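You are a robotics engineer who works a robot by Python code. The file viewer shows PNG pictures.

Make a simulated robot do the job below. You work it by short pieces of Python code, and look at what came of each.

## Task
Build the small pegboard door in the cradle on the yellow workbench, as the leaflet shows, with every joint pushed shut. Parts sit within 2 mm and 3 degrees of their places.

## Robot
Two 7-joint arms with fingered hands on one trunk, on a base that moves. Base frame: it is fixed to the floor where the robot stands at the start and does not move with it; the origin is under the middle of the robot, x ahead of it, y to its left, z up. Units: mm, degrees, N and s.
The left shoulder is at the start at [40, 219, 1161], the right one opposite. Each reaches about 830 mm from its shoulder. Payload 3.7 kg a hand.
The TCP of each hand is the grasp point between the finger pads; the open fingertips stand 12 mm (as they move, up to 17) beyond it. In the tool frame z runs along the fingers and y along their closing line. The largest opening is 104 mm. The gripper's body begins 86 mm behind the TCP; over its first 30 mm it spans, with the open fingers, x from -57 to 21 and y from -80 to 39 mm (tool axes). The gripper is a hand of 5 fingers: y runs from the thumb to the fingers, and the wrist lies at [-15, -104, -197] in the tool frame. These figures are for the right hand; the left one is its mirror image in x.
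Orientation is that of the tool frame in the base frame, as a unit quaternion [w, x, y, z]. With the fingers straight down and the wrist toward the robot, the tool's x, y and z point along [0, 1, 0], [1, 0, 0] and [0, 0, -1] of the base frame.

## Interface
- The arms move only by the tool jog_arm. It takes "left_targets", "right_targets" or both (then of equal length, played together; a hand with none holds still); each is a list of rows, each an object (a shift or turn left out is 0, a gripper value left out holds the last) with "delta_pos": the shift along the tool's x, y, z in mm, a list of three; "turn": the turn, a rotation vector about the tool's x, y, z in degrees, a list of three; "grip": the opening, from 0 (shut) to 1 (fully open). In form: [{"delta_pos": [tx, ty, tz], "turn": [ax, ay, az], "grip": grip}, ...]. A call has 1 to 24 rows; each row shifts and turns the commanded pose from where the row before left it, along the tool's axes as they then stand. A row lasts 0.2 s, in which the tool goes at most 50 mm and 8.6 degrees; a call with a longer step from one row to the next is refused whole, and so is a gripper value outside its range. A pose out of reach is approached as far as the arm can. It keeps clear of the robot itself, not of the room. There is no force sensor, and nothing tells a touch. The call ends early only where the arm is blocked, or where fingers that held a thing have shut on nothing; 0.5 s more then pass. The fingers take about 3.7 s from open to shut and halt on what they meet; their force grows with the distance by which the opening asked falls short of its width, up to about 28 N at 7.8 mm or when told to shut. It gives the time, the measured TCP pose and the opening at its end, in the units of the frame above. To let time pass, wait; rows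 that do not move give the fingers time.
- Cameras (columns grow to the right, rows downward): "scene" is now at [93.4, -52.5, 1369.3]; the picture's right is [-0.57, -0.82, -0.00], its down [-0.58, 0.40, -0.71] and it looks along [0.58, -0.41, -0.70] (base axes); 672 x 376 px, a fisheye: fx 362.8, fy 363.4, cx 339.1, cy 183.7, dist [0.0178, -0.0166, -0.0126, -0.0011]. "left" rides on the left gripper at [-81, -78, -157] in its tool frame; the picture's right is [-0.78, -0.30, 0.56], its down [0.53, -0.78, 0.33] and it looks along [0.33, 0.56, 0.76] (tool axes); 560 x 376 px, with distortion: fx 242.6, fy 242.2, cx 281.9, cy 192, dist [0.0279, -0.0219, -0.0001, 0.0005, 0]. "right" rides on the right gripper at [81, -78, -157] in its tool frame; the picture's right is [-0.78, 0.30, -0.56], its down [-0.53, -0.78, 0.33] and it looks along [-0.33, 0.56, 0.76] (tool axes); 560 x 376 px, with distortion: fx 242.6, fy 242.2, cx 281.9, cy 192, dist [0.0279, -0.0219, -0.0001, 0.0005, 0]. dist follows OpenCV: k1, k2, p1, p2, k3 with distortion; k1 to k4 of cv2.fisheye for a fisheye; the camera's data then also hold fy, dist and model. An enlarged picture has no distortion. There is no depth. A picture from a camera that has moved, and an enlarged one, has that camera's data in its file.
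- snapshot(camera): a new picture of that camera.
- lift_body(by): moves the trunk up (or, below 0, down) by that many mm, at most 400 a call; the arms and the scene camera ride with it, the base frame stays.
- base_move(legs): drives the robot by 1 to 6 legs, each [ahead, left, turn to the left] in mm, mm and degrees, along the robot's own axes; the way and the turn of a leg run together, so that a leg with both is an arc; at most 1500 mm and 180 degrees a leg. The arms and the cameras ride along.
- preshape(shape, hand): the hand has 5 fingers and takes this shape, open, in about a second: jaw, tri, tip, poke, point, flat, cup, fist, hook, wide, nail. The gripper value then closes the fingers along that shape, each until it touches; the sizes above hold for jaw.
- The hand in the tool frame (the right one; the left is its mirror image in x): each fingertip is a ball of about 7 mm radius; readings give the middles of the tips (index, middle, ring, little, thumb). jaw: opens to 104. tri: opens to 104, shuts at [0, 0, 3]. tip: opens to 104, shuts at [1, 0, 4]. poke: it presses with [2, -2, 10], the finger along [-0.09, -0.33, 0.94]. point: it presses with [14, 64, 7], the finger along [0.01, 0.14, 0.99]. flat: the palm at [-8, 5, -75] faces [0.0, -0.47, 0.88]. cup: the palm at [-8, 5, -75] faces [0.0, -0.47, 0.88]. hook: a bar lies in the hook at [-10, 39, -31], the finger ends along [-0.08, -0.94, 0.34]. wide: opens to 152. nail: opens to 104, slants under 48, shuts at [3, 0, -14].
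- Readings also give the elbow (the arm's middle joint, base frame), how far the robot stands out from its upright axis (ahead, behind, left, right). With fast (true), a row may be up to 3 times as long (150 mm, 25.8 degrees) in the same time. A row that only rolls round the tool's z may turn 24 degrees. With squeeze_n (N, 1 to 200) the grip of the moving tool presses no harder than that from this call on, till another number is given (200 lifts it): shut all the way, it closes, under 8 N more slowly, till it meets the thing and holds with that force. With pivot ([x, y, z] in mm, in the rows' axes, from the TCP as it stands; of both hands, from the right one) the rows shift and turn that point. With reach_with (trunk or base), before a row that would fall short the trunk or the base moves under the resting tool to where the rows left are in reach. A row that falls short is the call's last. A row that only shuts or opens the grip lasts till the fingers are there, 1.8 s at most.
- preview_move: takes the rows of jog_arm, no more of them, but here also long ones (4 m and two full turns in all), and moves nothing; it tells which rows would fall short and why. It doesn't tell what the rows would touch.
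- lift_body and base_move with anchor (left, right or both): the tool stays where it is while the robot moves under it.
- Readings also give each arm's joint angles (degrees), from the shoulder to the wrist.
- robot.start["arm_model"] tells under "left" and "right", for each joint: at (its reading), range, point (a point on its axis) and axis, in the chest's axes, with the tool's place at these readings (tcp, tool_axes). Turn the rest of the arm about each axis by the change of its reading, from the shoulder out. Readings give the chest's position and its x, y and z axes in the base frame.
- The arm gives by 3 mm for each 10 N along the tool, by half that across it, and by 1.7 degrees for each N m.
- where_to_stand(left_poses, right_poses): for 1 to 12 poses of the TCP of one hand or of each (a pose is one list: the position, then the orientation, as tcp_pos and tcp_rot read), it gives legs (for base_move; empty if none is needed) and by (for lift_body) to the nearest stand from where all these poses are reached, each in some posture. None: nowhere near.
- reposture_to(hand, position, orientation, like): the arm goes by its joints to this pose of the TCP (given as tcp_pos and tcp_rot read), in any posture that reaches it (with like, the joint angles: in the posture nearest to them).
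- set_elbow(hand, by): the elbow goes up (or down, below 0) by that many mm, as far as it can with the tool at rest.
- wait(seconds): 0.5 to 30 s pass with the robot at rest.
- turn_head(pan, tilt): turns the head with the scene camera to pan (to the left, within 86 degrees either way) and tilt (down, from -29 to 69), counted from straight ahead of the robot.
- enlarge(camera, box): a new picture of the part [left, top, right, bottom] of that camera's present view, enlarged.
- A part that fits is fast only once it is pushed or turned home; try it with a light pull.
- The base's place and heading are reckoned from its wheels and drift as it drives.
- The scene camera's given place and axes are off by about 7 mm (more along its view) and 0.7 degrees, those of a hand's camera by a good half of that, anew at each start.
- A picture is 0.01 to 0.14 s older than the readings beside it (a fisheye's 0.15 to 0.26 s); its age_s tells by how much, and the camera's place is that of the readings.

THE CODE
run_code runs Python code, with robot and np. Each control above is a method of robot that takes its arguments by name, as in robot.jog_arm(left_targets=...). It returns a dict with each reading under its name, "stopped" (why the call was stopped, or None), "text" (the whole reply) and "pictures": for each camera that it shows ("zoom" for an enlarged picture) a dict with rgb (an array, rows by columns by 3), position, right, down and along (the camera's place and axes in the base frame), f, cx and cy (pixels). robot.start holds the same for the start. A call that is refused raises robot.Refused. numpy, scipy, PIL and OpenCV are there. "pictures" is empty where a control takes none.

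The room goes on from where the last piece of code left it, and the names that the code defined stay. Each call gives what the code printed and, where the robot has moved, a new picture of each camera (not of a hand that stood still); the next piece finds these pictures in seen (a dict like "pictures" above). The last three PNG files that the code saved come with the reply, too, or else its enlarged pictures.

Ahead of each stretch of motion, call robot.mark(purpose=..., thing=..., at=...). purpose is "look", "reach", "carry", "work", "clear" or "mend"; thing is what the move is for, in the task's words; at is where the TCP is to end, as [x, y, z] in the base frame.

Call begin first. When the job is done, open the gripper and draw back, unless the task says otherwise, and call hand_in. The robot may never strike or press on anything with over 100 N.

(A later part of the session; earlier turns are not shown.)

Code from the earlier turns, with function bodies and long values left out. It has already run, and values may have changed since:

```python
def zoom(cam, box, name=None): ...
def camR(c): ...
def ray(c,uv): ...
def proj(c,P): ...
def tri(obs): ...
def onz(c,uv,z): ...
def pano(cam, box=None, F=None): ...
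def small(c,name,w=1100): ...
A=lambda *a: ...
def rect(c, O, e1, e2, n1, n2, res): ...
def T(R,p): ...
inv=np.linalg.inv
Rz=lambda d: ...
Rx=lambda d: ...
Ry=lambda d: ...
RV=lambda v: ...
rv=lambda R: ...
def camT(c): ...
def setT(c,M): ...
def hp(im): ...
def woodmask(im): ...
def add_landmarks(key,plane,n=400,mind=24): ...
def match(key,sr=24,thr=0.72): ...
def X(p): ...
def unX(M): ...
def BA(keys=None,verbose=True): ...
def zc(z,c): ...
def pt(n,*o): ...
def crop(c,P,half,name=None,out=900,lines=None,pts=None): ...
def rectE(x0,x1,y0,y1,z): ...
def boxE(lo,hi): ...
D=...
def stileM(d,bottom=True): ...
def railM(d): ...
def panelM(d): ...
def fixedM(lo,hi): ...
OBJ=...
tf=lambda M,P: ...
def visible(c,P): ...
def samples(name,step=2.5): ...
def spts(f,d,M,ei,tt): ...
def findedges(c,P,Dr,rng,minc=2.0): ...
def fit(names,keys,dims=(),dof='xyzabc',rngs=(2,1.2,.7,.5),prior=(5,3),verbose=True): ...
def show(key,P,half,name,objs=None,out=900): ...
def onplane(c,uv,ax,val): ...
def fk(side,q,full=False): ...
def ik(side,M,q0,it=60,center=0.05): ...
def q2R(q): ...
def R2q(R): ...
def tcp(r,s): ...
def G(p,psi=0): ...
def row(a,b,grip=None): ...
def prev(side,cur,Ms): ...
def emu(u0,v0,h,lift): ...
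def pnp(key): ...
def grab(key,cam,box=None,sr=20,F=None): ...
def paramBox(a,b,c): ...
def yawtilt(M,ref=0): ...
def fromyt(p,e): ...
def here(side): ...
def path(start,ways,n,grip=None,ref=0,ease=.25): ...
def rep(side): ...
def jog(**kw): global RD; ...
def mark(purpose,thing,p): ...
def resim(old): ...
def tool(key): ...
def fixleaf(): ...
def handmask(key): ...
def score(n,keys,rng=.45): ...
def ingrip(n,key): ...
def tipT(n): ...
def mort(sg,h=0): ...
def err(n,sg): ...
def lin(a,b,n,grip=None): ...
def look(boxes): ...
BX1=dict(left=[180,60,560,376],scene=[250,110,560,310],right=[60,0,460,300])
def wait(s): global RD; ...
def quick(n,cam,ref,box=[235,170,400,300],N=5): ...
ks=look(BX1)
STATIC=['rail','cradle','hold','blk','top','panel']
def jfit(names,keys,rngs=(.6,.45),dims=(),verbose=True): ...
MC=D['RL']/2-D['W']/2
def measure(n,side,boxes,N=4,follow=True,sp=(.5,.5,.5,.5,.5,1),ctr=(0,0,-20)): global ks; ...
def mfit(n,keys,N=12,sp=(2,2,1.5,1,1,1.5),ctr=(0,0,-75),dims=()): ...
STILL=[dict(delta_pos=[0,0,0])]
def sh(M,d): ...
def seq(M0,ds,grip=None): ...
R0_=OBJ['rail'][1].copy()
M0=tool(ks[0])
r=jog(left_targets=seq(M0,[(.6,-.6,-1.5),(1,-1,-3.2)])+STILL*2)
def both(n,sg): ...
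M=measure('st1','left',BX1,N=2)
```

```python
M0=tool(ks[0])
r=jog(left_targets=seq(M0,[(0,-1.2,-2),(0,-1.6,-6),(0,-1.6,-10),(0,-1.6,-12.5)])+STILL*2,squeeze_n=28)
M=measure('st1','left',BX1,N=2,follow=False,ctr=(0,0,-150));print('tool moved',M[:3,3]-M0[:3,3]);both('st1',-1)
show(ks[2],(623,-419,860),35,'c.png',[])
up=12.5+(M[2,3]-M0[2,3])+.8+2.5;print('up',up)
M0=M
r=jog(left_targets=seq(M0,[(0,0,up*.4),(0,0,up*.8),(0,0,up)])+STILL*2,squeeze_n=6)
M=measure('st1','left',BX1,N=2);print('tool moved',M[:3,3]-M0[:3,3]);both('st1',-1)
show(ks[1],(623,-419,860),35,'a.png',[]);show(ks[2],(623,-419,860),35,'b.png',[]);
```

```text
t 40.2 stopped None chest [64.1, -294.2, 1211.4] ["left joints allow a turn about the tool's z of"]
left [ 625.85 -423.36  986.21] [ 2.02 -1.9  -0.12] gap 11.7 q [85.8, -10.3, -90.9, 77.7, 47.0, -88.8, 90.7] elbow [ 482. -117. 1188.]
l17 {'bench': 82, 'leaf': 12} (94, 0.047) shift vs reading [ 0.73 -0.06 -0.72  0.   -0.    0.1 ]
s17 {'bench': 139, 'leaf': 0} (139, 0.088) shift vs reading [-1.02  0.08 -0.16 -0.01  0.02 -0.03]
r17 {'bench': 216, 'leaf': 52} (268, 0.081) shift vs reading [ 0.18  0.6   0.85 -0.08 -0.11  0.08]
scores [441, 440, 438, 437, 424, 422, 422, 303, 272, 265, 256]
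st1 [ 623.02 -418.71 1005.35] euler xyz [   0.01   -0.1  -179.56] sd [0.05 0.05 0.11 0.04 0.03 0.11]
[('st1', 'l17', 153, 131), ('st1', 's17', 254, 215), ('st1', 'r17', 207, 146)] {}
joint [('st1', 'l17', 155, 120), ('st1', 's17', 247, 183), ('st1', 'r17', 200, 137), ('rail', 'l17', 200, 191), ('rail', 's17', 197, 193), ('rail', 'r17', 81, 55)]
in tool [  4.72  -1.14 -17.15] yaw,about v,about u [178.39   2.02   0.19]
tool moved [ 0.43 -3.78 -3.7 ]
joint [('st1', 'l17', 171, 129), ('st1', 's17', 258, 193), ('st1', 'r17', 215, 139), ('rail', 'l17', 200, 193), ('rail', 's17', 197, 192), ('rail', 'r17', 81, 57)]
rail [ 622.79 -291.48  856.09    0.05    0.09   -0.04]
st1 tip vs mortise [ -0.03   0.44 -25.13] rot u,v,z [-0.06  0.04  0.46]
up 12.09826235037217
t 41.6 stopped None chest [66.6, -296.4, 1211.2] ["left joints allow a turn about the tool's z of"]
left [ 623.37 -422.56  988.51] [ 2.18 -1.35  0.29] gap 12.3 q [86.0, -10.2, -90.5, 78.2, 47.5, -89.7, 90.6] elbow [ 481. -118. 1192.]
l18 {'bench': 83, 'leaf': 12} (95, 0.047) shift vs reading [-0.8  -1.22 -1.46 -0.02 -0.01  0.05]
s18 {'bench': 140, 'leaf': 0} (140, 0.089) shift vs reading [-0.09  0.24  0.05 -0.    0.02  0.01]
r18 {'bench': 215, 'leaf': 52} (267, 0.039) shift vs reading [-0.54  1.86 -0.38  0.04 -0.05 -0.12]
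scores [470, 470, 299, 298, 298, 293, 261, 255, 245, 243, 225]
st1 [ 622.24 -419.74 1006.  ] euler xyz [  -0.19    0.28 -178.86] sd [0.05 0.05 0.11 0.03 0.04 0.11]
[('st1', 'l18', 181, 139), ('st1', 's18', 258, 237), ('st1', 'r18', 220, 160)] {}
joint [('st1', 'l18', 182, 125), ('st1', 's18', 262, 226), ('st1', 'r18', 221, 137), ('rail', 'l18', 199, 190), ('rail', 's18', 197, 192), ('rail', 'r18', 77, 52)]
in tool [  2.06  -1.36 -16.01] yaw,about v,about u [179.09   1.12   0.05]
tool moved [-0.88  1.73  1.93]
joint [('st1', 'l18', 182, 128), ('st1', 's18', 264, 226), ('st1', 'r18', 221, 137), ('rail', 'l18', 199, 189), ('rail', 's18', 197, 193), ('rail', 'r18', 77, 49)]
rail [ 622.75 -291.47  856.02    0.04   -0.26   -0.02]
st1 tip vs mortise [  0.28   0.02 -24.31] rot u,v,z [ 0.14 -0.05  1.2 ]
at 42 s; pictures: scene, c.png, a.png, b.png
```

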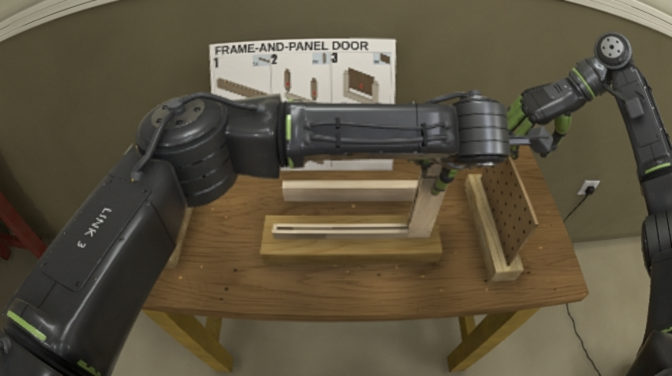

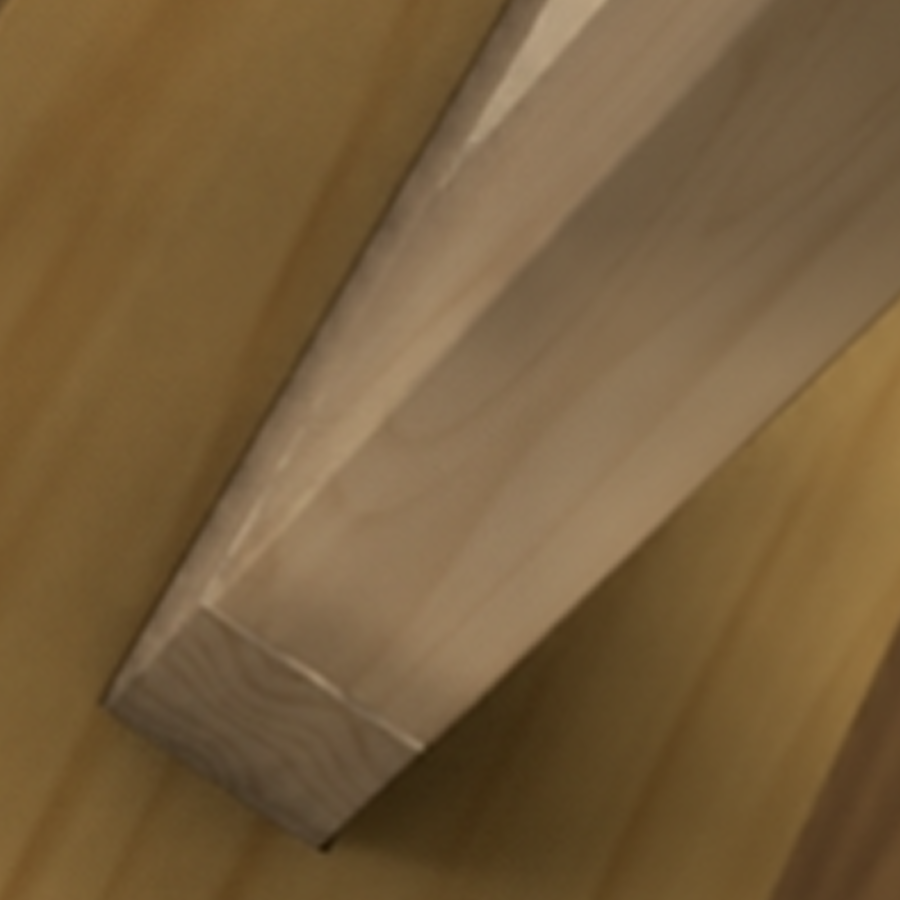

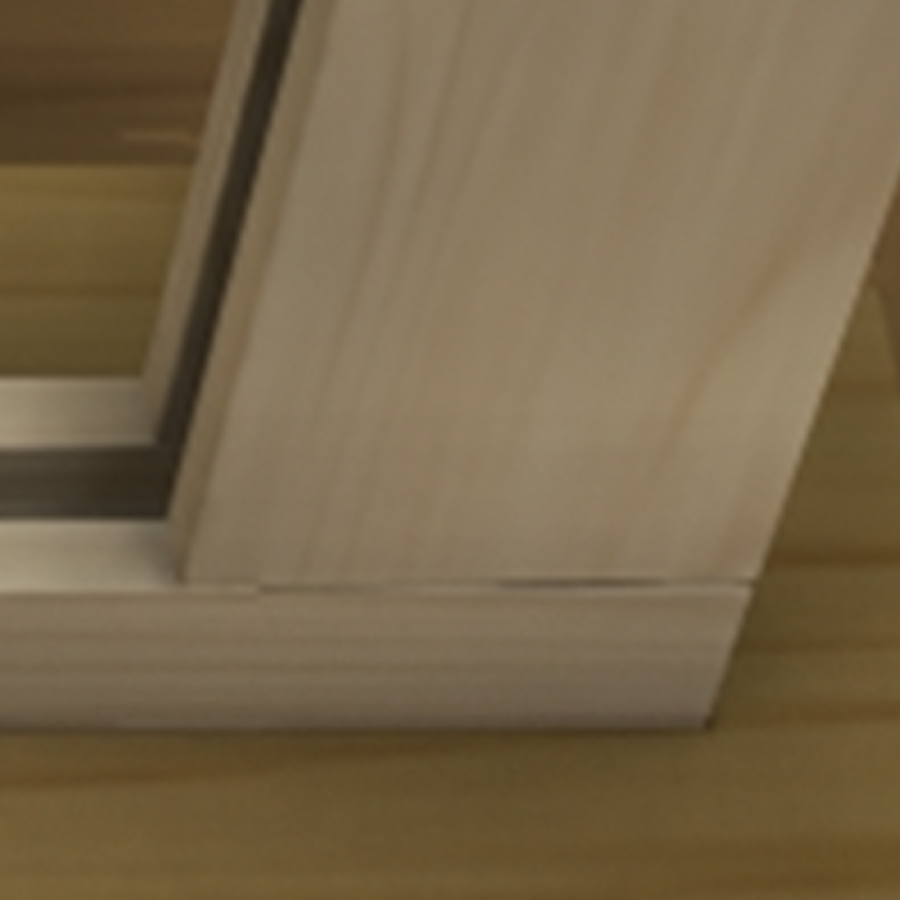

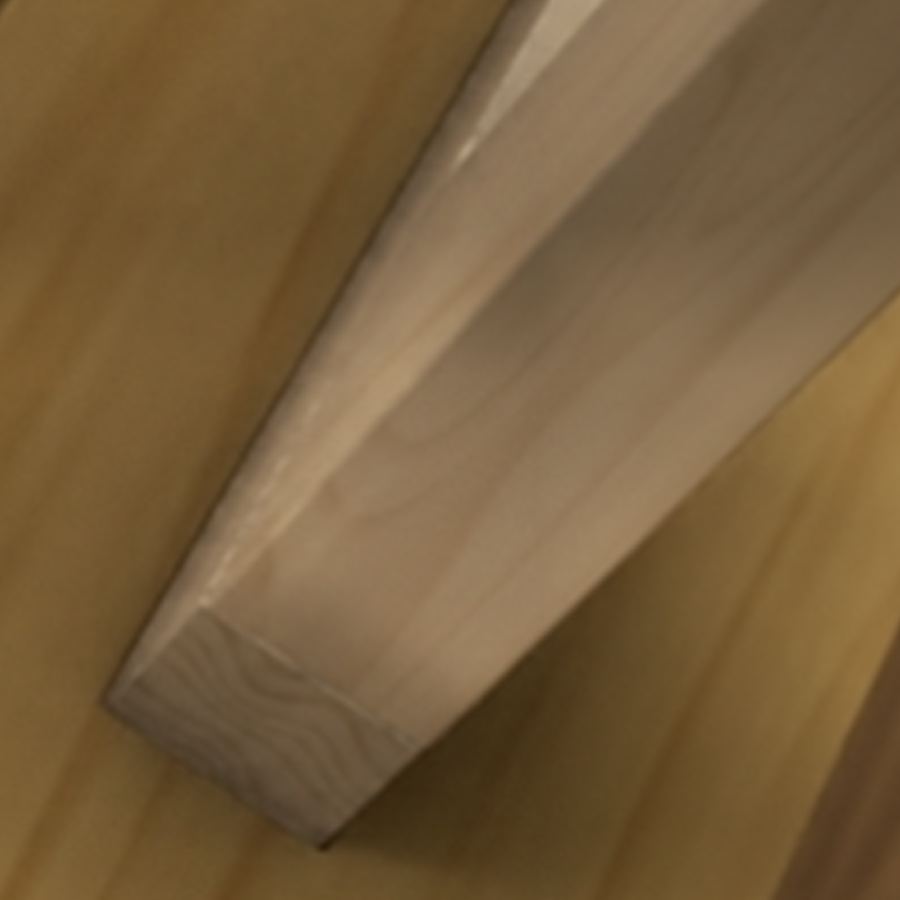

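```python
M0=tool(ks[0]);Mu=sh(M0,(-.5,0,62))
ways=[G((640,-380,1085)),G((695,50,1075)),G((698.9,100.3,1035)),G((698.9,100.3,1000)),G((698.9,100.3,968))]
print(prev('left',M0,[Mu]+ways)['text'].split('\n')[0])
mark('clear','first stile',Mu[:3,3])
r=jog(left_targets=[dict(grip=.46)]+path(M0,[Mu],4))
mark('reach','second stile of the door',(698.9,100.3,968))
r=jog(left_targets=path(here('left'),ways,20)+STILL)
ks=look(dict(left=[180,60,560,376],scene=[60,90,560,310],right=[60,0,460,300]))
print(tool(ks[0])[:3,3],yawtilt(tool(ks[0])))
mfit('st1',ks[1:],N=0);both('st1',-1);fit('st2',ks,rngs=(1,.6))
show(ks[1],(623,-419,930),110,'a.png',['st1','rail']);show(ks[0],(697,99,960),70,'b.png',['st2']);
```

```text
every row is in reach
max step 18.8 0.0
t 44.0 stopped None chest [66.4, -295.4, 1205.7] ["left joints allow a turn about the tool's z of"]
left [ 622.8  -421.16 1051.91] [ 2.18 -1.35  0.29] gap 48.2 q [94.6, -10.2, -87.3, 78.2, 55.4, -92.4, 88.7] elbow [ 480. -115. 1231.]
max step 38.2 1.07
t 49.1 stopped None chest [67.3, -292.9, 1208.3] ["left joints allow a turn about the tool's z of"]
left [699.38 100.   965.38] [-0.02 -0.41 -0.02] gap 48.2 q [81.0, 64.3, -85.8, 92.8, 65.2, -54.1, 35.6] elbow [ 326.  236. 1188.]
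l19 {'bench': 212, 'leaf': 13} (225, 0.076) shift vs reading [-0.65  0.75 -0.45  0.03  0.01  0.02]
s19 {'bench': 454, 'leaf': 51} (505, 0.135) shift vs reading [-0.    0.23  0.13 -0.01  0.02 -0.  ]
r19 {'bench': 357, 'leaf': 52} (409, 0.083) shift vs reading [ 0.24  0.46 -0.47  0.01 -0.03  0.  ]
[699.93 100.81 966.39] [-0.01 -0.26 -0.07]
scores [423, 423, 423, 422, 417, 299, 285]
st1 [ 623.24 -419.1  1005.68] euler xyz [   0.04    0.   -179.32] sd [0.04 0.04 0.08 0.03 0.04 0.11]
[('st1', 's19', 309, 290), ('st1', 'r19', 231, 182)] {}
joint [('st1', 's19', 311, 276), ('st1', 'r19', 231, 163), ('rail', 's19', 196, 191), ('rail', 'r19', 165, 136)]
rail [ 623.02 -291.44  856.     -0.02    0.18    0.02]
st1 tip vs mortise [  0.23  -0.05 -24.8 ] rot u,v,z [-0.02 -0.18  0.65]
st2 [697.78  99.34 982.79] euler xyz [-0.03  0.06  0.03] sd [0.05 0.06 0.09 0.04 0.03 0.09]
[('st2', 'l19', 272, 238), ('st2', 's19', 265, 211), ('st2', 'r19', 316, 270)] {}
at 49 s; pictures: scene, left, a.png, b.png
```

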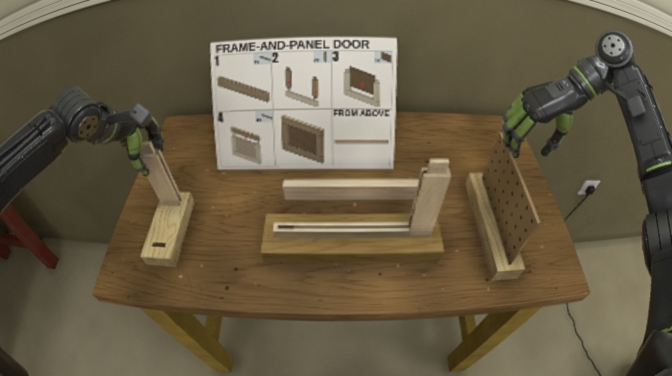

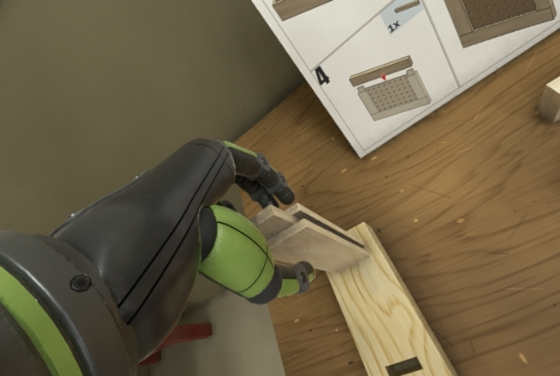

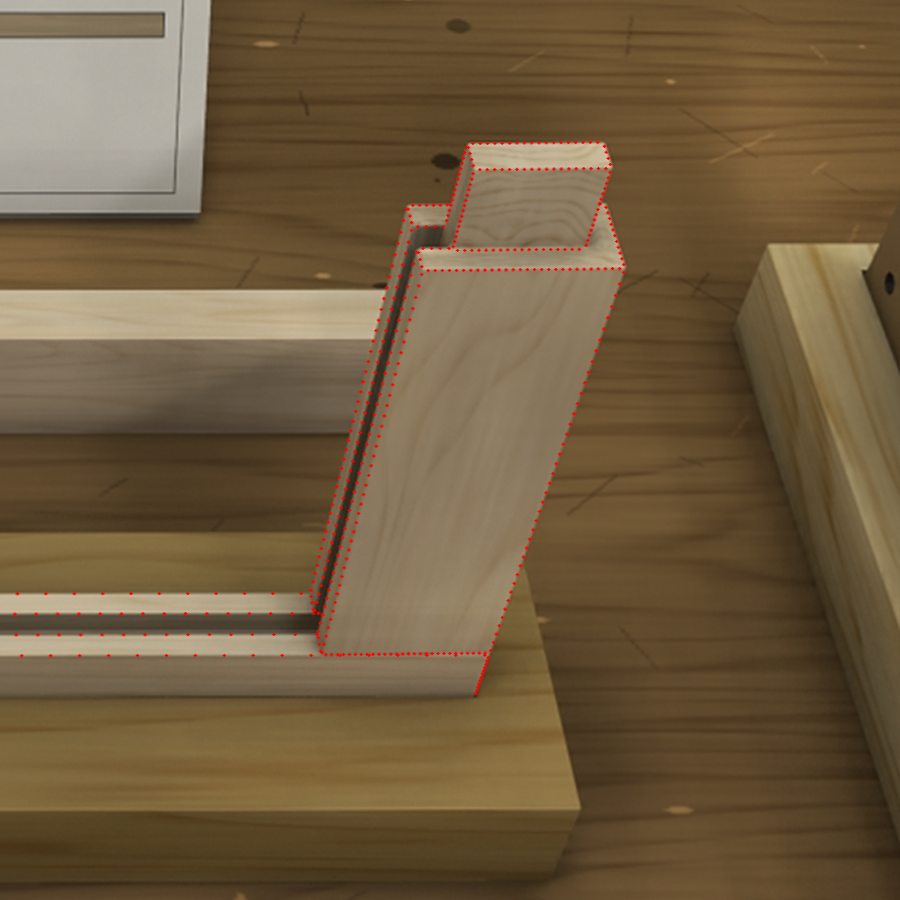

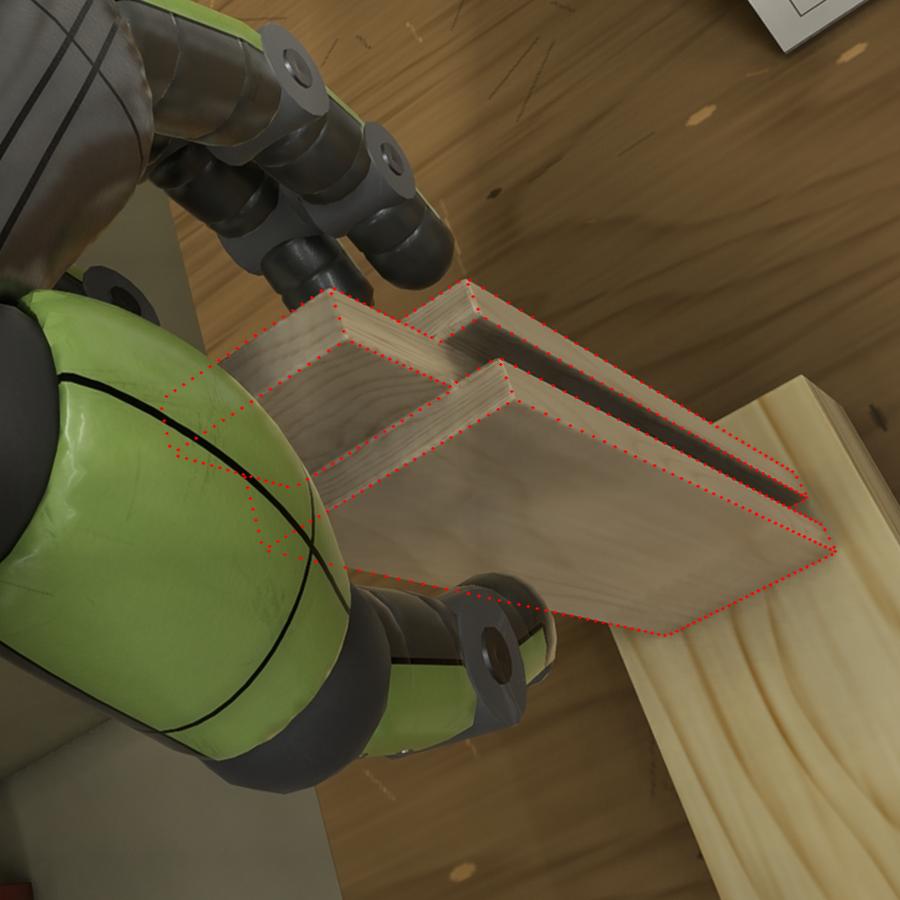

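```python
D['L']=149.7
r=jog(left_targets=[dict(grip=0.),dict(grip=0.)],squeeze_n=6);print(r['left_fingertips'])
c=quick('st2','left',ks[0],N=2);small(c,'a.png',700)
```

```text
t 51.4 stopped None chest [67.3, -292.8, 1208.3] ["left joints allow a turn about the tool's z of"]
left [699.26 100.07 965.18] [-0.02 -0.41 -0.02] gap 17.5 q [81.0, 64.4, -85.8, 92.8, 65.2, -54.0, 35.6] elbow [ 326.  236. 1188.]
[[-8.1, 15.0, 4.6], [8.9, 15.3, 3.7], [24.2, -7.2, -60.1], [36.1, -7.7, -65.9], [0.9, -16.7, 2.8]]
scores [218, 217, 217, 182, 179, 178, 178]
st2 [701.    99.47 982.72] euler xyz [-0.07  1.18  0.43] sd [0.3  0.22 0.54 0.08 0.1  0.17]
[('st2', 'q0', 258, 238)] {}
in tool [ -1.38   1.11 -16.29] yaw,about v,about u [ 0.44  1.43 -0.  ]
at 51 s; pictures: scene, left, a.png
```

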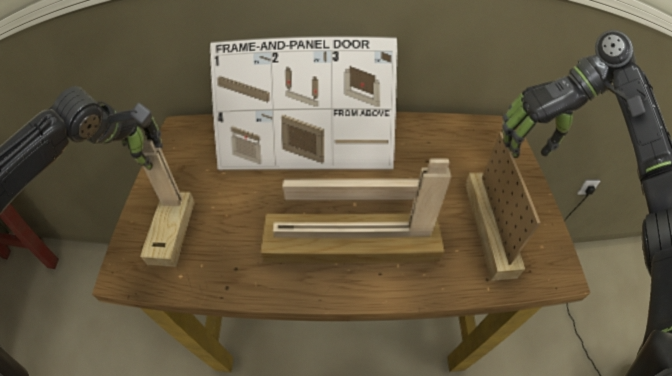

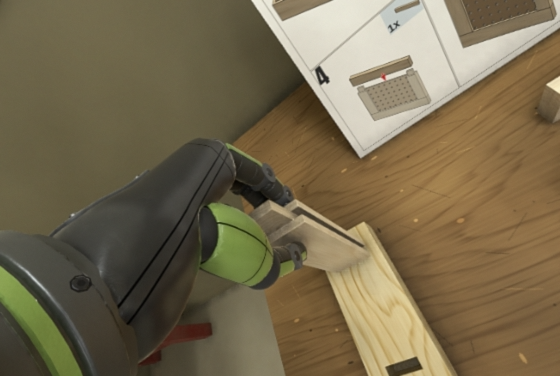

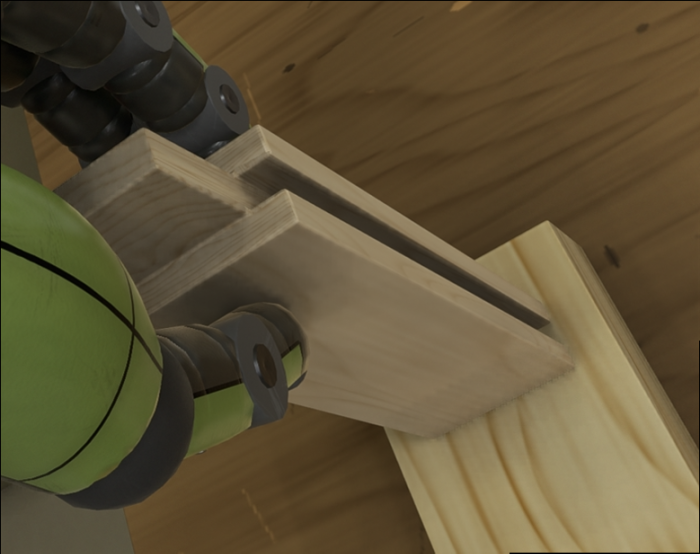

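```python
M0=tool(ks[0]);K=inv(tipT('st2'))@M0
def aim(sg,u,v,h,lean=0,roll=0): return OBJ['rail'][1]@T(Ry(lean)@Rx(roll),[u,sg*MC+v,h])@T(np.eye(3) if sg>0 else Rz(180),[0,0,0])
M1=aim(1,1.5,0,8,-1)@K
mark('carry','second stile to the left mortise of the bottom rail',M1[:3,3]-A(0,0,33))
Mu=sh(M0,(-1,0,40))
r=jog(left_targets=seq(M0,[(-.5,0,5),(-1,0,14),(-1,0,26),(-1,0,40)])+path(Mu,[sh(M0,(-8,-25,75)),sh(M1,(8,35,22)),M1],12)+STILL*2);print(r['left_fingertips'])
BX2=dict(left=[180,60,560,376],scene=[170,110,500,310],right=[60,0,460,300]);STATIC+=['st1']
M=measure('st2','left',BX2,sp=(1,1,1,1,1,1.5));err('st2',1);print('tool err',unX(inv(M1)@M))
show(ks[1],(623,-164,870),35,'a.png',['st2','rail']);show(ks[2],(623,-164,870),35,'b.png',['st2','rail']);show(ks[0],(623,-164,960),70,'c.png',['st2','rail']);
```

```text
max step 30.3 0.4
t 55.8 stopped None chest [65.9, -293.4, 1205.6] ["left joints allow a turn about the tool's z of"]
left [ 623.41 -162.65 1021.65] [-0.27 -2.04  0.02] gap 17.5 q [89.2, 37.6, -86.9, 117.4, 52.0, -85.3, 80.0] elbow [ 436.  136. 1205.]
[[-9.6, 14.7, 3.1], [8.9, 15.3, 3.7], [25.1, -4.8, -65.9], [36.7, -6.5, -71.1], [-1.2, -15.7, 2.8]]
l20 {'bench': 118, 'leaf': 31} (149, 0.07) shift vs reading [ 0.2   0.74 -1.1  -0.08 -0.05  0.  ]
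s20 {'bench': 287, 'leaf': 9} (296, 0.094) shift vs reading [-0.03 -0.02  0.08 -0.02  0.01  0.01]
r20 {'bench': 327, 'leaf': 52} (379, 0.053) shift vs reading [ 0.91  1.58  1.29  0.   -0.03  0.11]
scores [514, 514, 514, 514, 514, 514, 514, 498, 492, 395, 330, 249, 206]
st2 [ 622.9  -165.5  1039.51] euler xyz [ 0.68 -1.51  0.47] sd [0.05 0.06 0.1  0.04 0.02 0.08]
[('st2', 'l20', 271, 219), ('st2', 's20', 184, 100), ('st2', 'r20', 266, 241)] {}
joint [('st2', 'l20', 275, 227), ('st2', 's20', 186, 97), ('st2', 'r20', 271, 225), ('rail', 'l20', 157, 157), ('rail', 's20', 193, 178), ('rail', 'r20', 152, 126)]
in tool [ -2.     0.56 -16.86] yaw,about v,about u [0.78 0.54 0.61]
st2 tip vs mortise [4.5 0.2 8.7] rot u,v,z [ 0.72 -1.68  0.45]
tool err [-1.35  1.45 -0.03  0.21  0.12 -0.1 ]
at 56 s; pictures: scene, left, a.png, b.png, c.png
```

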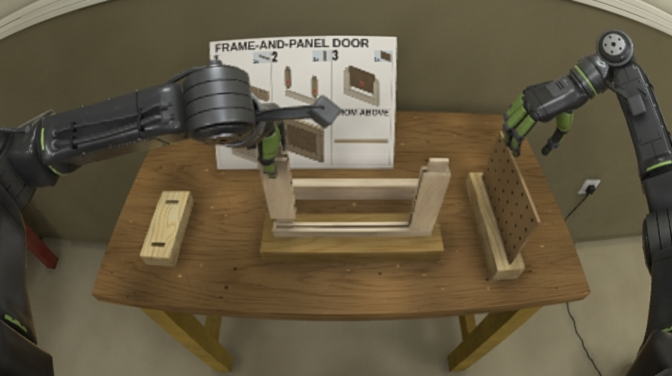

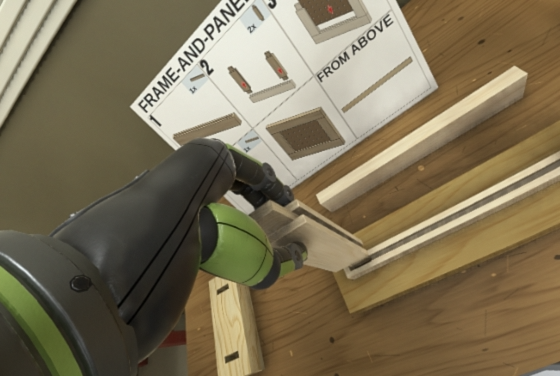

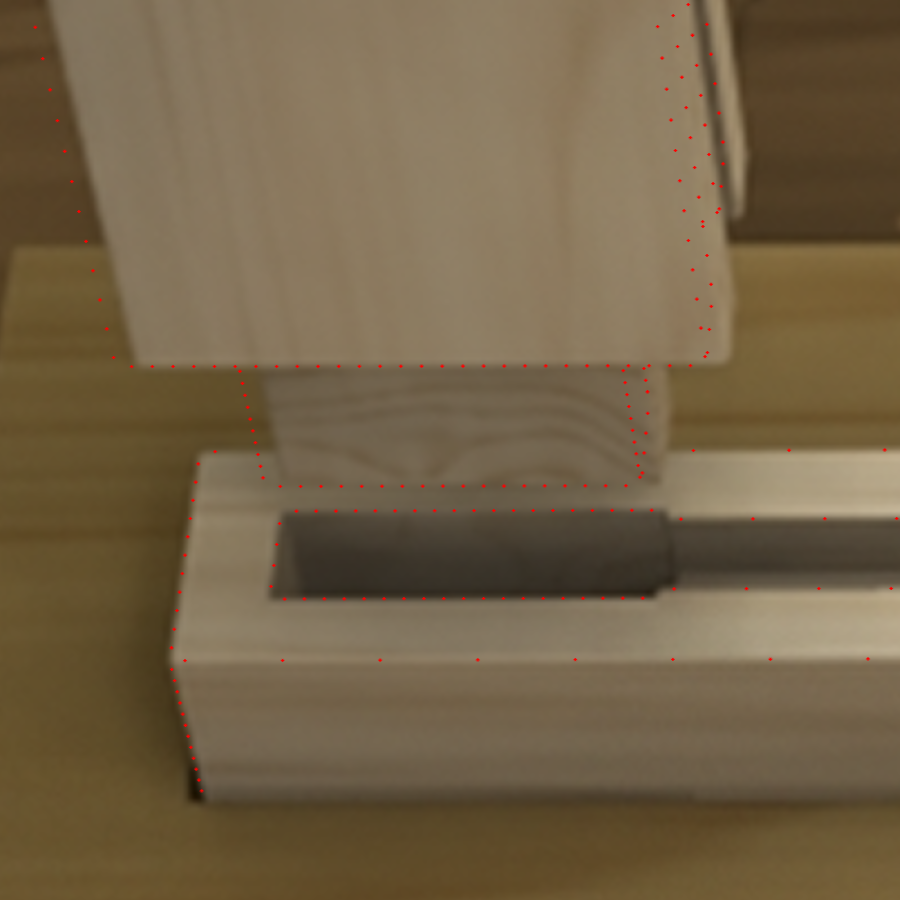

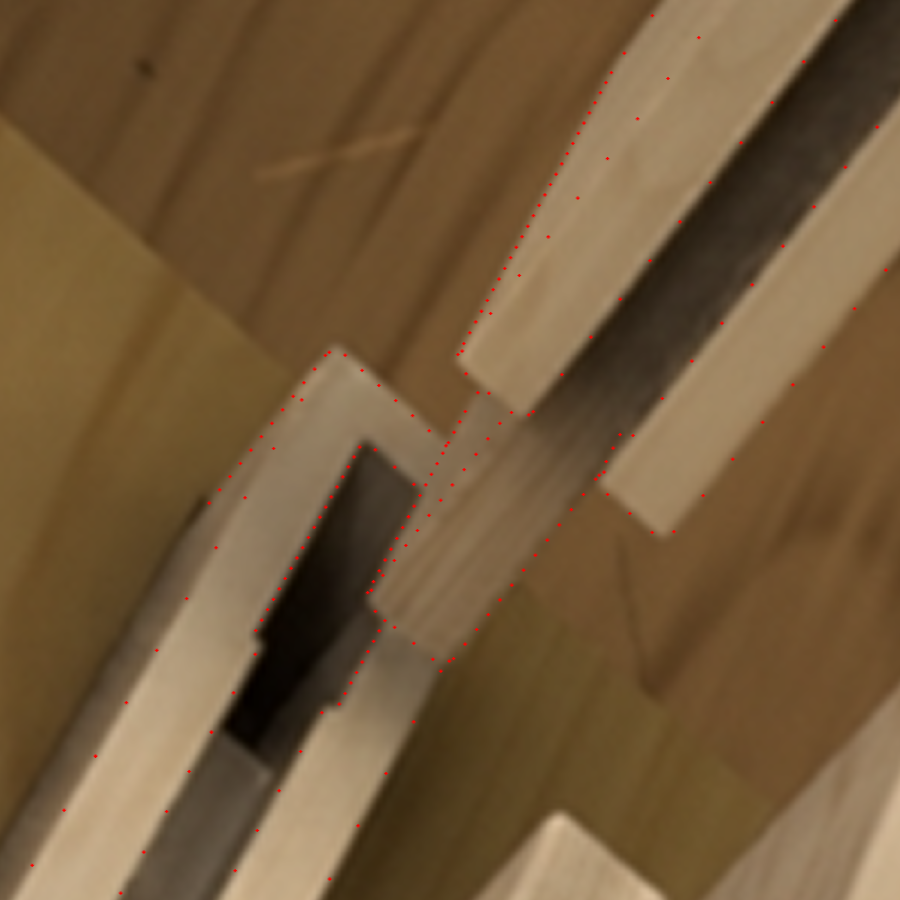

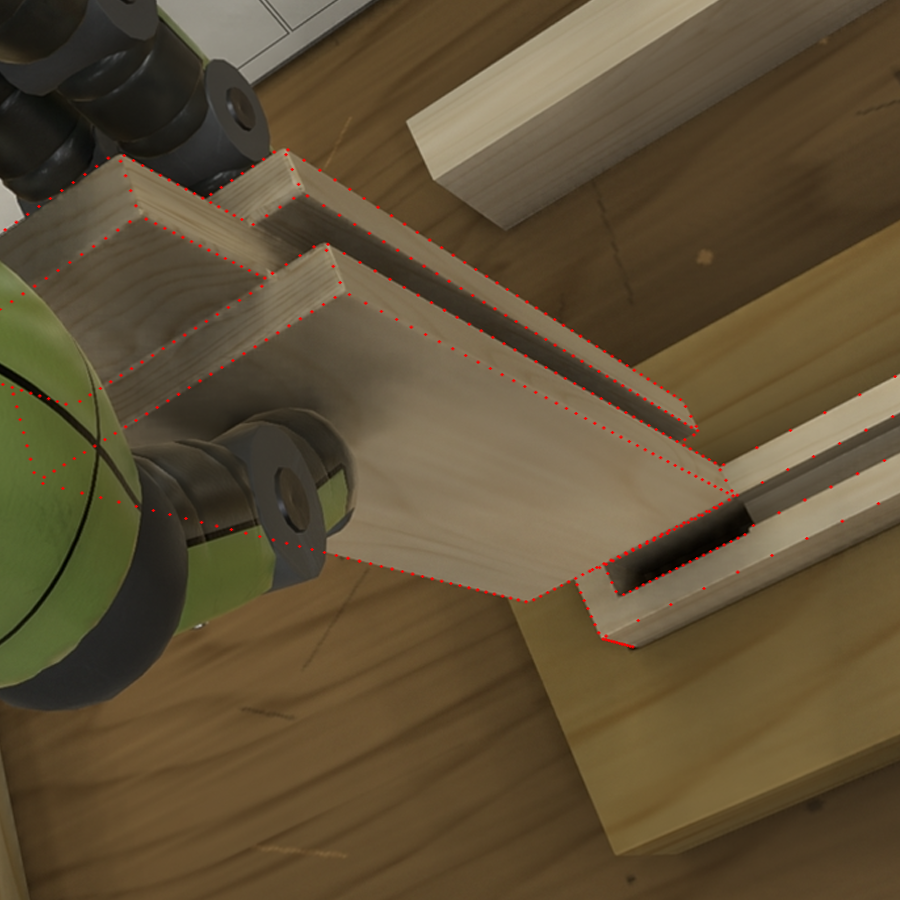

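```python
M0=tool(ks[0]);K=inv(tipT('st2'))@M0;M1=aim(1,1.3,0,2,-1.6,.7)@K
r=jog(left_targets=lin(M0,M1,3)+STILL*3);print(r['left_fingertips'])
M=measure('st2','left',BX2,N=2);print('tool err',unX(inv(M1)@M));both('st2',1)
show(ks[1],(623,-164,870),35,'a.png',['st2','rail']);show(ks[2],(623,-164,870),35,'b.png',['st2','rail']);
```

```text
t 57.1 stopped None chest [65.9, -293.4, 1205.6] ["left joints allow a turn about the tool's z of"]
left [ 619.76 -164.52 1016.25] [-0.91 -2.02  0.17] gap 17.4 q [88.5, 37.8, -87.2, 118.2, 51.3, -85.0, 80.2] elbow [ 437.  139. 1199.]
[[-9.6, 14.7, 3.1], [8.9, 15.3, 3.7], [25.1, -4.8, -65.9], [36.7, -6.5, -71.1], [0.1, -16.2, 3.3]]
l21 {'bench': 123, 'leaf': 26} (149, 0.079) shift vs reading [-0.76  0.16 -0.09  0.01 -0.04  0.05]
s21 {'bench': 282, 'leaf': 7} (289, 0.089) shift vs reading [-0.08  0.03  0.06 -0.02  0.01  0.01]
r21 {'bench': 329, 'leaf': 52} (381, 0.061) shift vs reading [ 0.94  1.42  1.27  0.   -0.03  0.11]
scores [607, 607, 607, 607, 607, 607, 607, 607, 607, 606, 393]
st2 [ 619.25 -166.34 1033.86] euler xyz [ 0.72 -1.35 -0.84] sd [0.05 0.06 0.1  0.04 0.02 0.07]
[('st2', 'l21', 270, 220), ('st2', 's21', 289, 221), ('st2', 'r21', 289, 266)] {}
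joint [('st2', 'l21', 273, 226), ('st2', 's21', 292, 215), ('st2', 'r21', 293, 251), ('rail', 'l21', 157, 155), ('rail', 's21', 180, 166), ('rail', 'r21', 147, 122)]
in tool [ -1.84   0.49 -16.97] yaw,about v,about u [0.04 0.58 0.54]
tool err [-0.75 -0.57 -0.9   0.02  0.09  0.12]
joint [('st2', 'l21', 275, 227), ('st2', 's21', 292, 215), ('st2', 'r21', 294, 250), ('rail', 'l21', 157, 156), ('rail', 's21', 180, 166), ('rail', 'r21', 147, 121)]
rail [ 623.05 -291.47  855.96    0.     -0.09    0.04]
st2 tip vs mortise [ 0.51 -0.54  2.97] rot u,v,z [ 0.7  -1.28 -0.88]
at 57 s; pictures: scene, left, a.png, b.png
```

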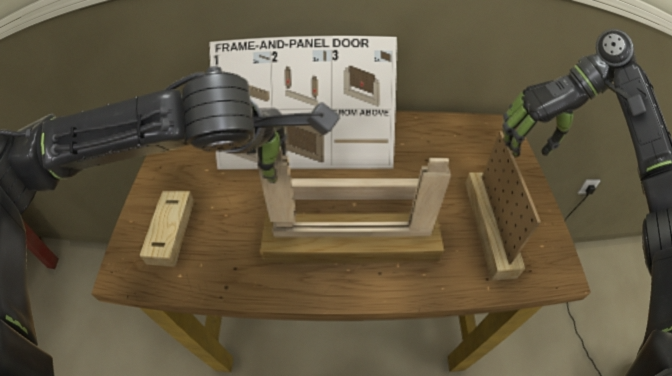

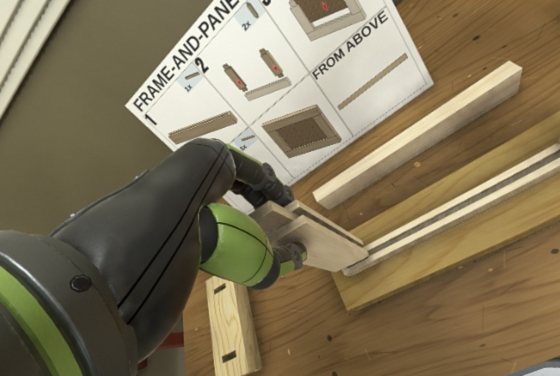

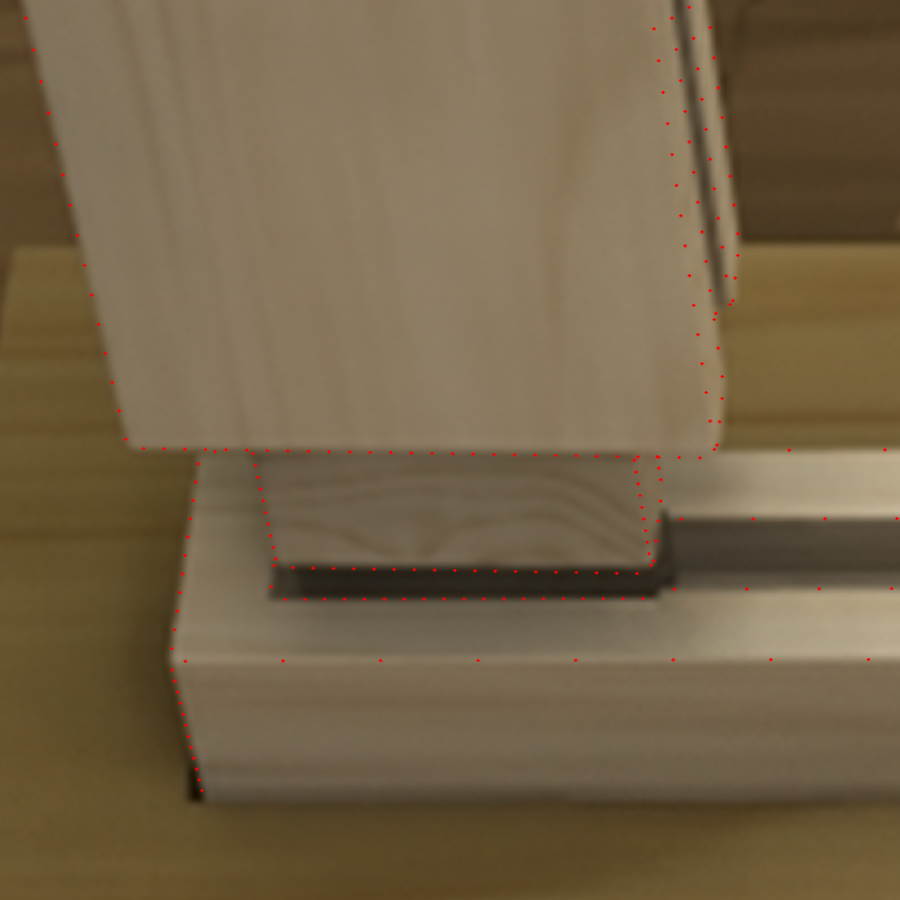

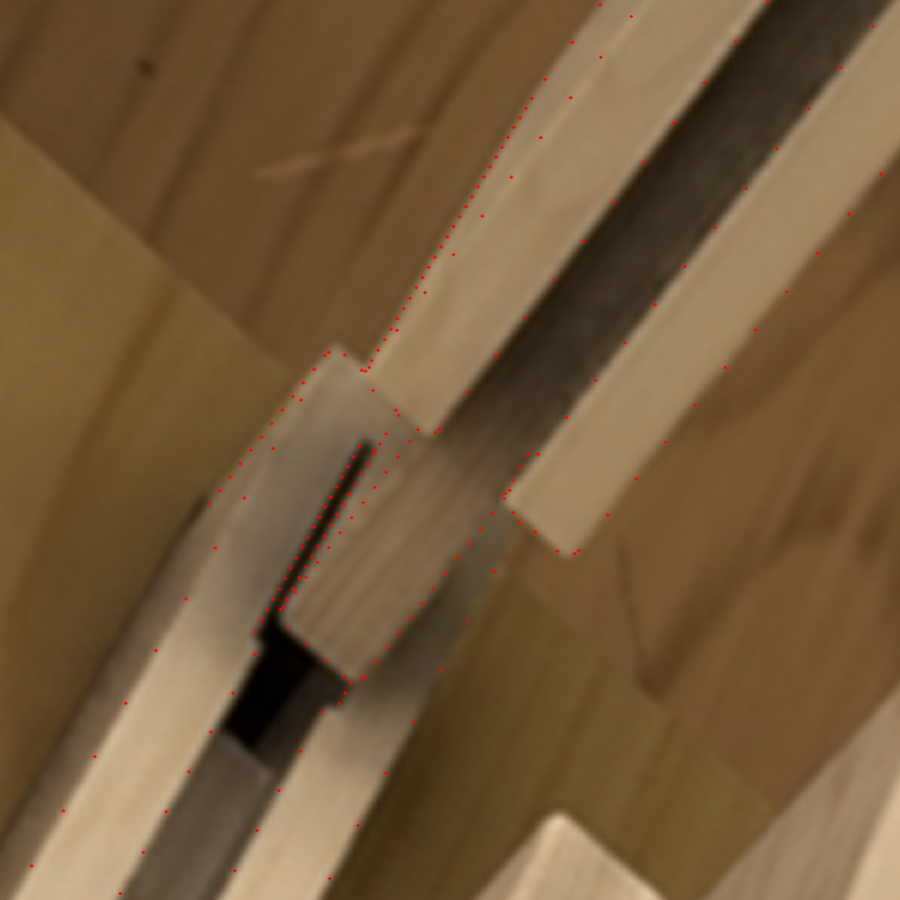

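```python
M0=tool(ks[0])
rows=seq(M0,[(0,.55,-2.2),(-.3,.55,-3.2),(-.8,.55,-4.2),(-.9,.55,-6)]);rows[0]['turn']=[0,0,-.4]
r=jog(left_targets=rows+STILL*2);print(r['left_fingertips'])
M=measure('st2','left',BX2,N=2);print('tool moved',M[:3,3]-M0[:3,3]);both('st2',1)
show(ks[1],(623,-164,870),35,'a.png',['st2','rail']);show(ks[2],(623,-164,870),35,'b.png',['st2','rail']);
```

```text
t 58.4 stopped None chest [65.9, -293.4, 1205.6] ["left joints allow a turn about the tool's z of"]
left [ 618.83 -163.32 1010.55] [-0.28 -2.01 -0.39] gap 17.4 q [87.8, 38.1, -87.4, 118.3, 50.5, -84.6, 80.8] elbow [ 436.  138. 1198.]
[[-9.6, 14.7, 3.1], [8.9, 15.3, 3.7], [25.1, -4.8, -65.9], [36.7, -6.5, -71.1], [0.1, -16.2, 3.3]]
l22 {'bench': 118, 'leaf': 24} (142, 0.085) shift vs reading [-0.02  0.98  0.62 -0.    0.02  0.03]
s22 {'bench': 281, 'leaf': 7} (288, 0.086) shift vs reading [ 0.05  0.04  0.08 -0.02  0.01  0.02]
r22 {'bench': 320, 'leaf': 52} (372, 0.06) shift vs reading [ 0.94  1.41  1.3   0.   -0.03  0.11]
scores [652, 652, 652, 652, 652, 652, 652, 652, 651, 650, 474]
st2 [ 619.06 -164.62 1028.45] euler xyz [ 0.27 -1.29 -0.39] sd [0.05 0.05 0.11 0.03 0.02 0.07]
[('st2', 'l22', 259, 219), ('st2', 's22', 268, 228), ('st2', 'r22', 293, 266)] {}
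joint [('st2', 'l22', 260, 221), ('st2', 's22', 268, 214), ('st2', 'r22', 295, 251), ('rail', 'l22', 148, 148), ('rail', 's22', 177, 155), ('rail', 'r22', 140, 109)]
in tool [ -1.79   0.59 -16.93] yaw,about v,about u [-0.03  0.6   0.57]
tool moved [-0.34  1.51 -5.32]
joint [('st2', 'l22', 262, 225), ('st2', 's22', 268, 215), ('st2', 'r22', 296, 250), ('rail', 'l22', 146, 145), ('rail', 's22', 177, 155), ('rail', 'r22', 140, 107)]
rail [ 623.03 -291.47  856.     -0.04    0.01    0.02]
st2 tip vs mortise [ 0.04 -0.12 -2.37] rot u,v,z [ 0.32 -1.31 -0.39]
at 58 s; pictures: scene, left, a.png, b.png
```

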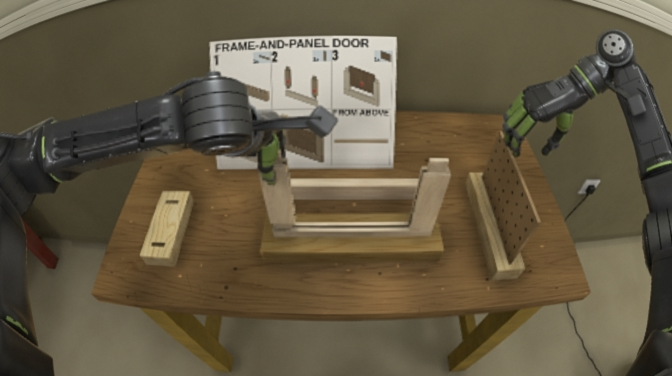

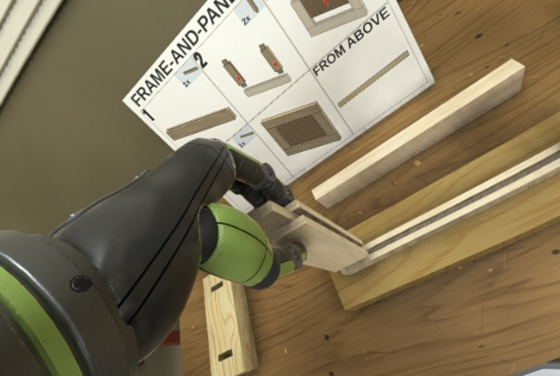

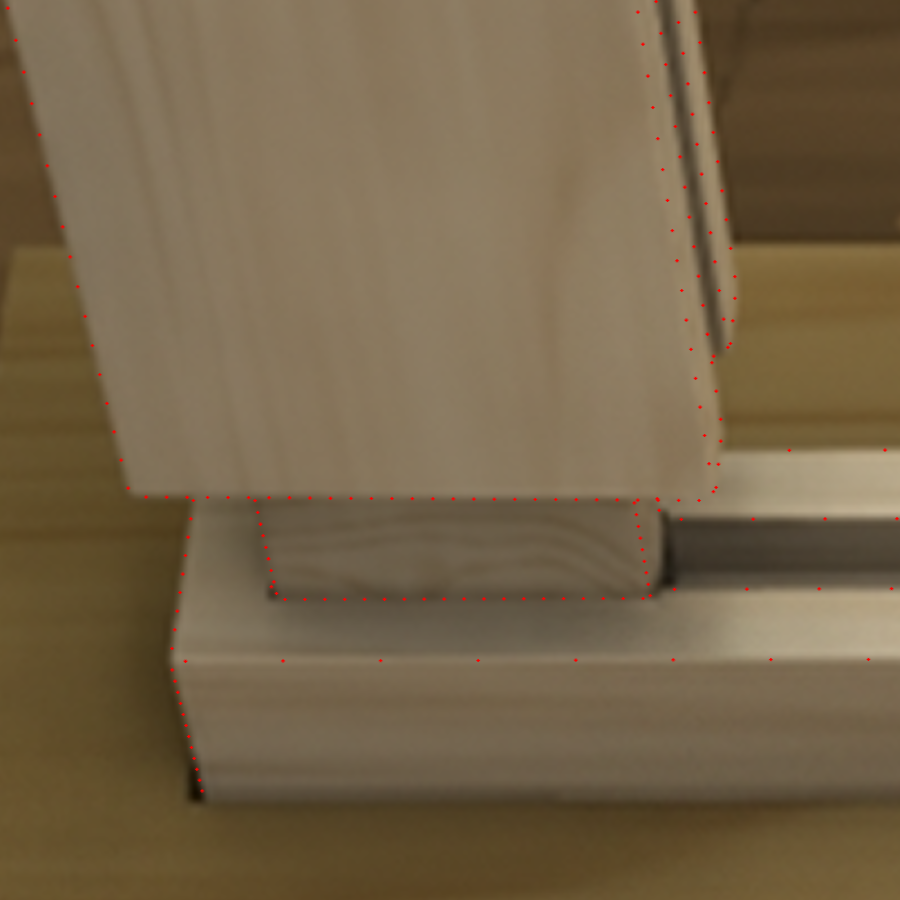

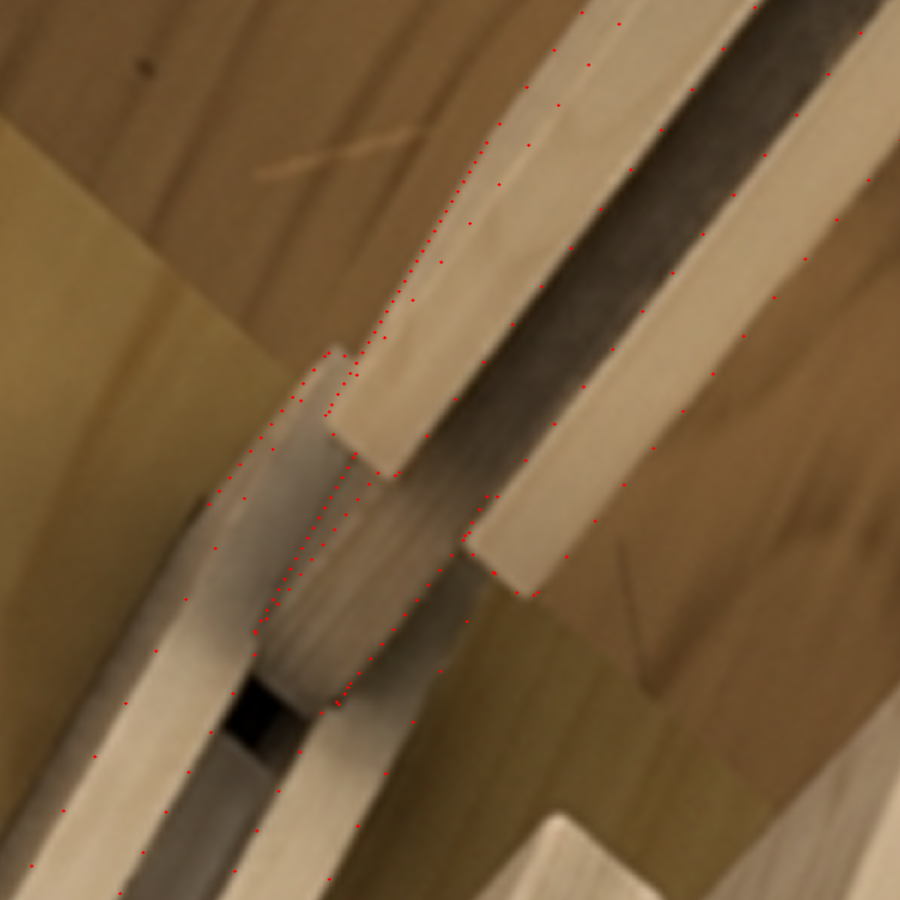

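```python
mark('work','push the second stile home in the bottom rail',(623,-162,989))
M0=tool(ks[0]);K=inv(tipT('st2'))@M0
Ma=aim(1,0,0,-6)@K;Mb=aim(1,0,.2,-16)@K;Mc=aim(1,0,.2,-33)@K
r=jog(left_targets=lin(M0,Ma,2)+lin(Ma,Mb,2))
r=jog(left_targets=lin(Mb,Mc,5)+STILL*2,squeeze_n=22);print(r['left_fingertips'])
M=measure('st2','left',BX2,sp=(1,1,2,1,1,1.5));print('tool err',unX(inv(Mc)@M));both('st2',1)
show(ks[1],(623,-164,860),35,'a.png',[]);show(ks[2],(623,-164,860),35,'b.png',[]);show(ks[0],(623,-164,860),35,'c.png',[]);
```

```text
t 59.6 stopped None chest [66.0, -293.3, 1205.6] ["left joints allow a turn about the tool's z of"]
left [ 621.43 -160.99  997.25] [-0.02 -1.   -0.19] gap 17.4 q [86.3, 37.9, -88.0, 117.0, 49.7, -83.8, 80.7] elbow [ 434.  137. 1189.]
t 61.1 stopped None chest [65.2, -294.2, 1205.4] ["left joints allow a turn about the tool's z of"]
left [ 621.49 -162.83  987.95] [ 0.14 -1.41 -0.22] gap 14.4 q [84.9, 37.9, -88.5, 116.9, 47.7, -83.1, 81.3] elbow [ 433.  138. 1182.]
[[-9.9, 13.5, 3.4], [10.4, 15.5, 3.2], [24.8, -3.8, -64.3], [36.7, -6.5, -71.1], [1.1, -14.5, 2.9]]
l23 {'bench': 101, 'leaf': 21} (122, 0.083) shift vs reading [-0.54  0.11  0.34 -0.06  0.05  0.05]
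s23 {'bench': 268, 'leaf': 10} (278, 0.077) shift vs reading [-0.23  0.12  0.01 -0.01  0.02  0.01]
r23 {'bench': 330, 'leaf': 52} (382, 0.074) shift vs reading [ 0.79  1.5   1.11  0.   -0.02  0.11]
scores [656, 656, 656, 656, 656, 656, 656, 655, 655, 655, 492, 461, 341]
st2 [ 622.46 -163.44 1005.72] euler xyz [-0.09 -0.09 -0.7 ] sd [0.04 0.05 0.1  0.03 0.03 0.07]
[('st2', 'l23', 265, 234), ('st2', 's23', 265, 210), ('st2', 'r23', 312, 268)] {}
joint [('st2', 'l23', 266, 225), ('st2', 's23', 268, 195), ('st2', 'r23', 315, 257), ('rail', 'l23', 130, 129), ('rail', 's23', 156, 147), ('rail', 'r23', 121, 102)]
in tool [ -1.32   1.1  -17.27] yaw,about v,about u [-0.89  1.31  0.29]
tool err [-0.56 -0.62 -7.6  -0.8   0.26 -0.15]
joint [('st2', 'l23', 266, 224), ('st2', 's23', 267, 195), ('st2', 'r23', 316, 255), ('rail', 'l23', 131, 131), ('rail', 's23', 157, 141), ('rail', 'r23', 121, 104)]
rail [ 622.94 -291.5   856.01   -0.05    0.04    0.02]
st2 tip vs mortise [ -0.11   0.05 -25.06] rot u,v,z [-0.03 -0.11 -0.71]
at 61 s; pictures: scene, left, a.png, b.png, c.png
```

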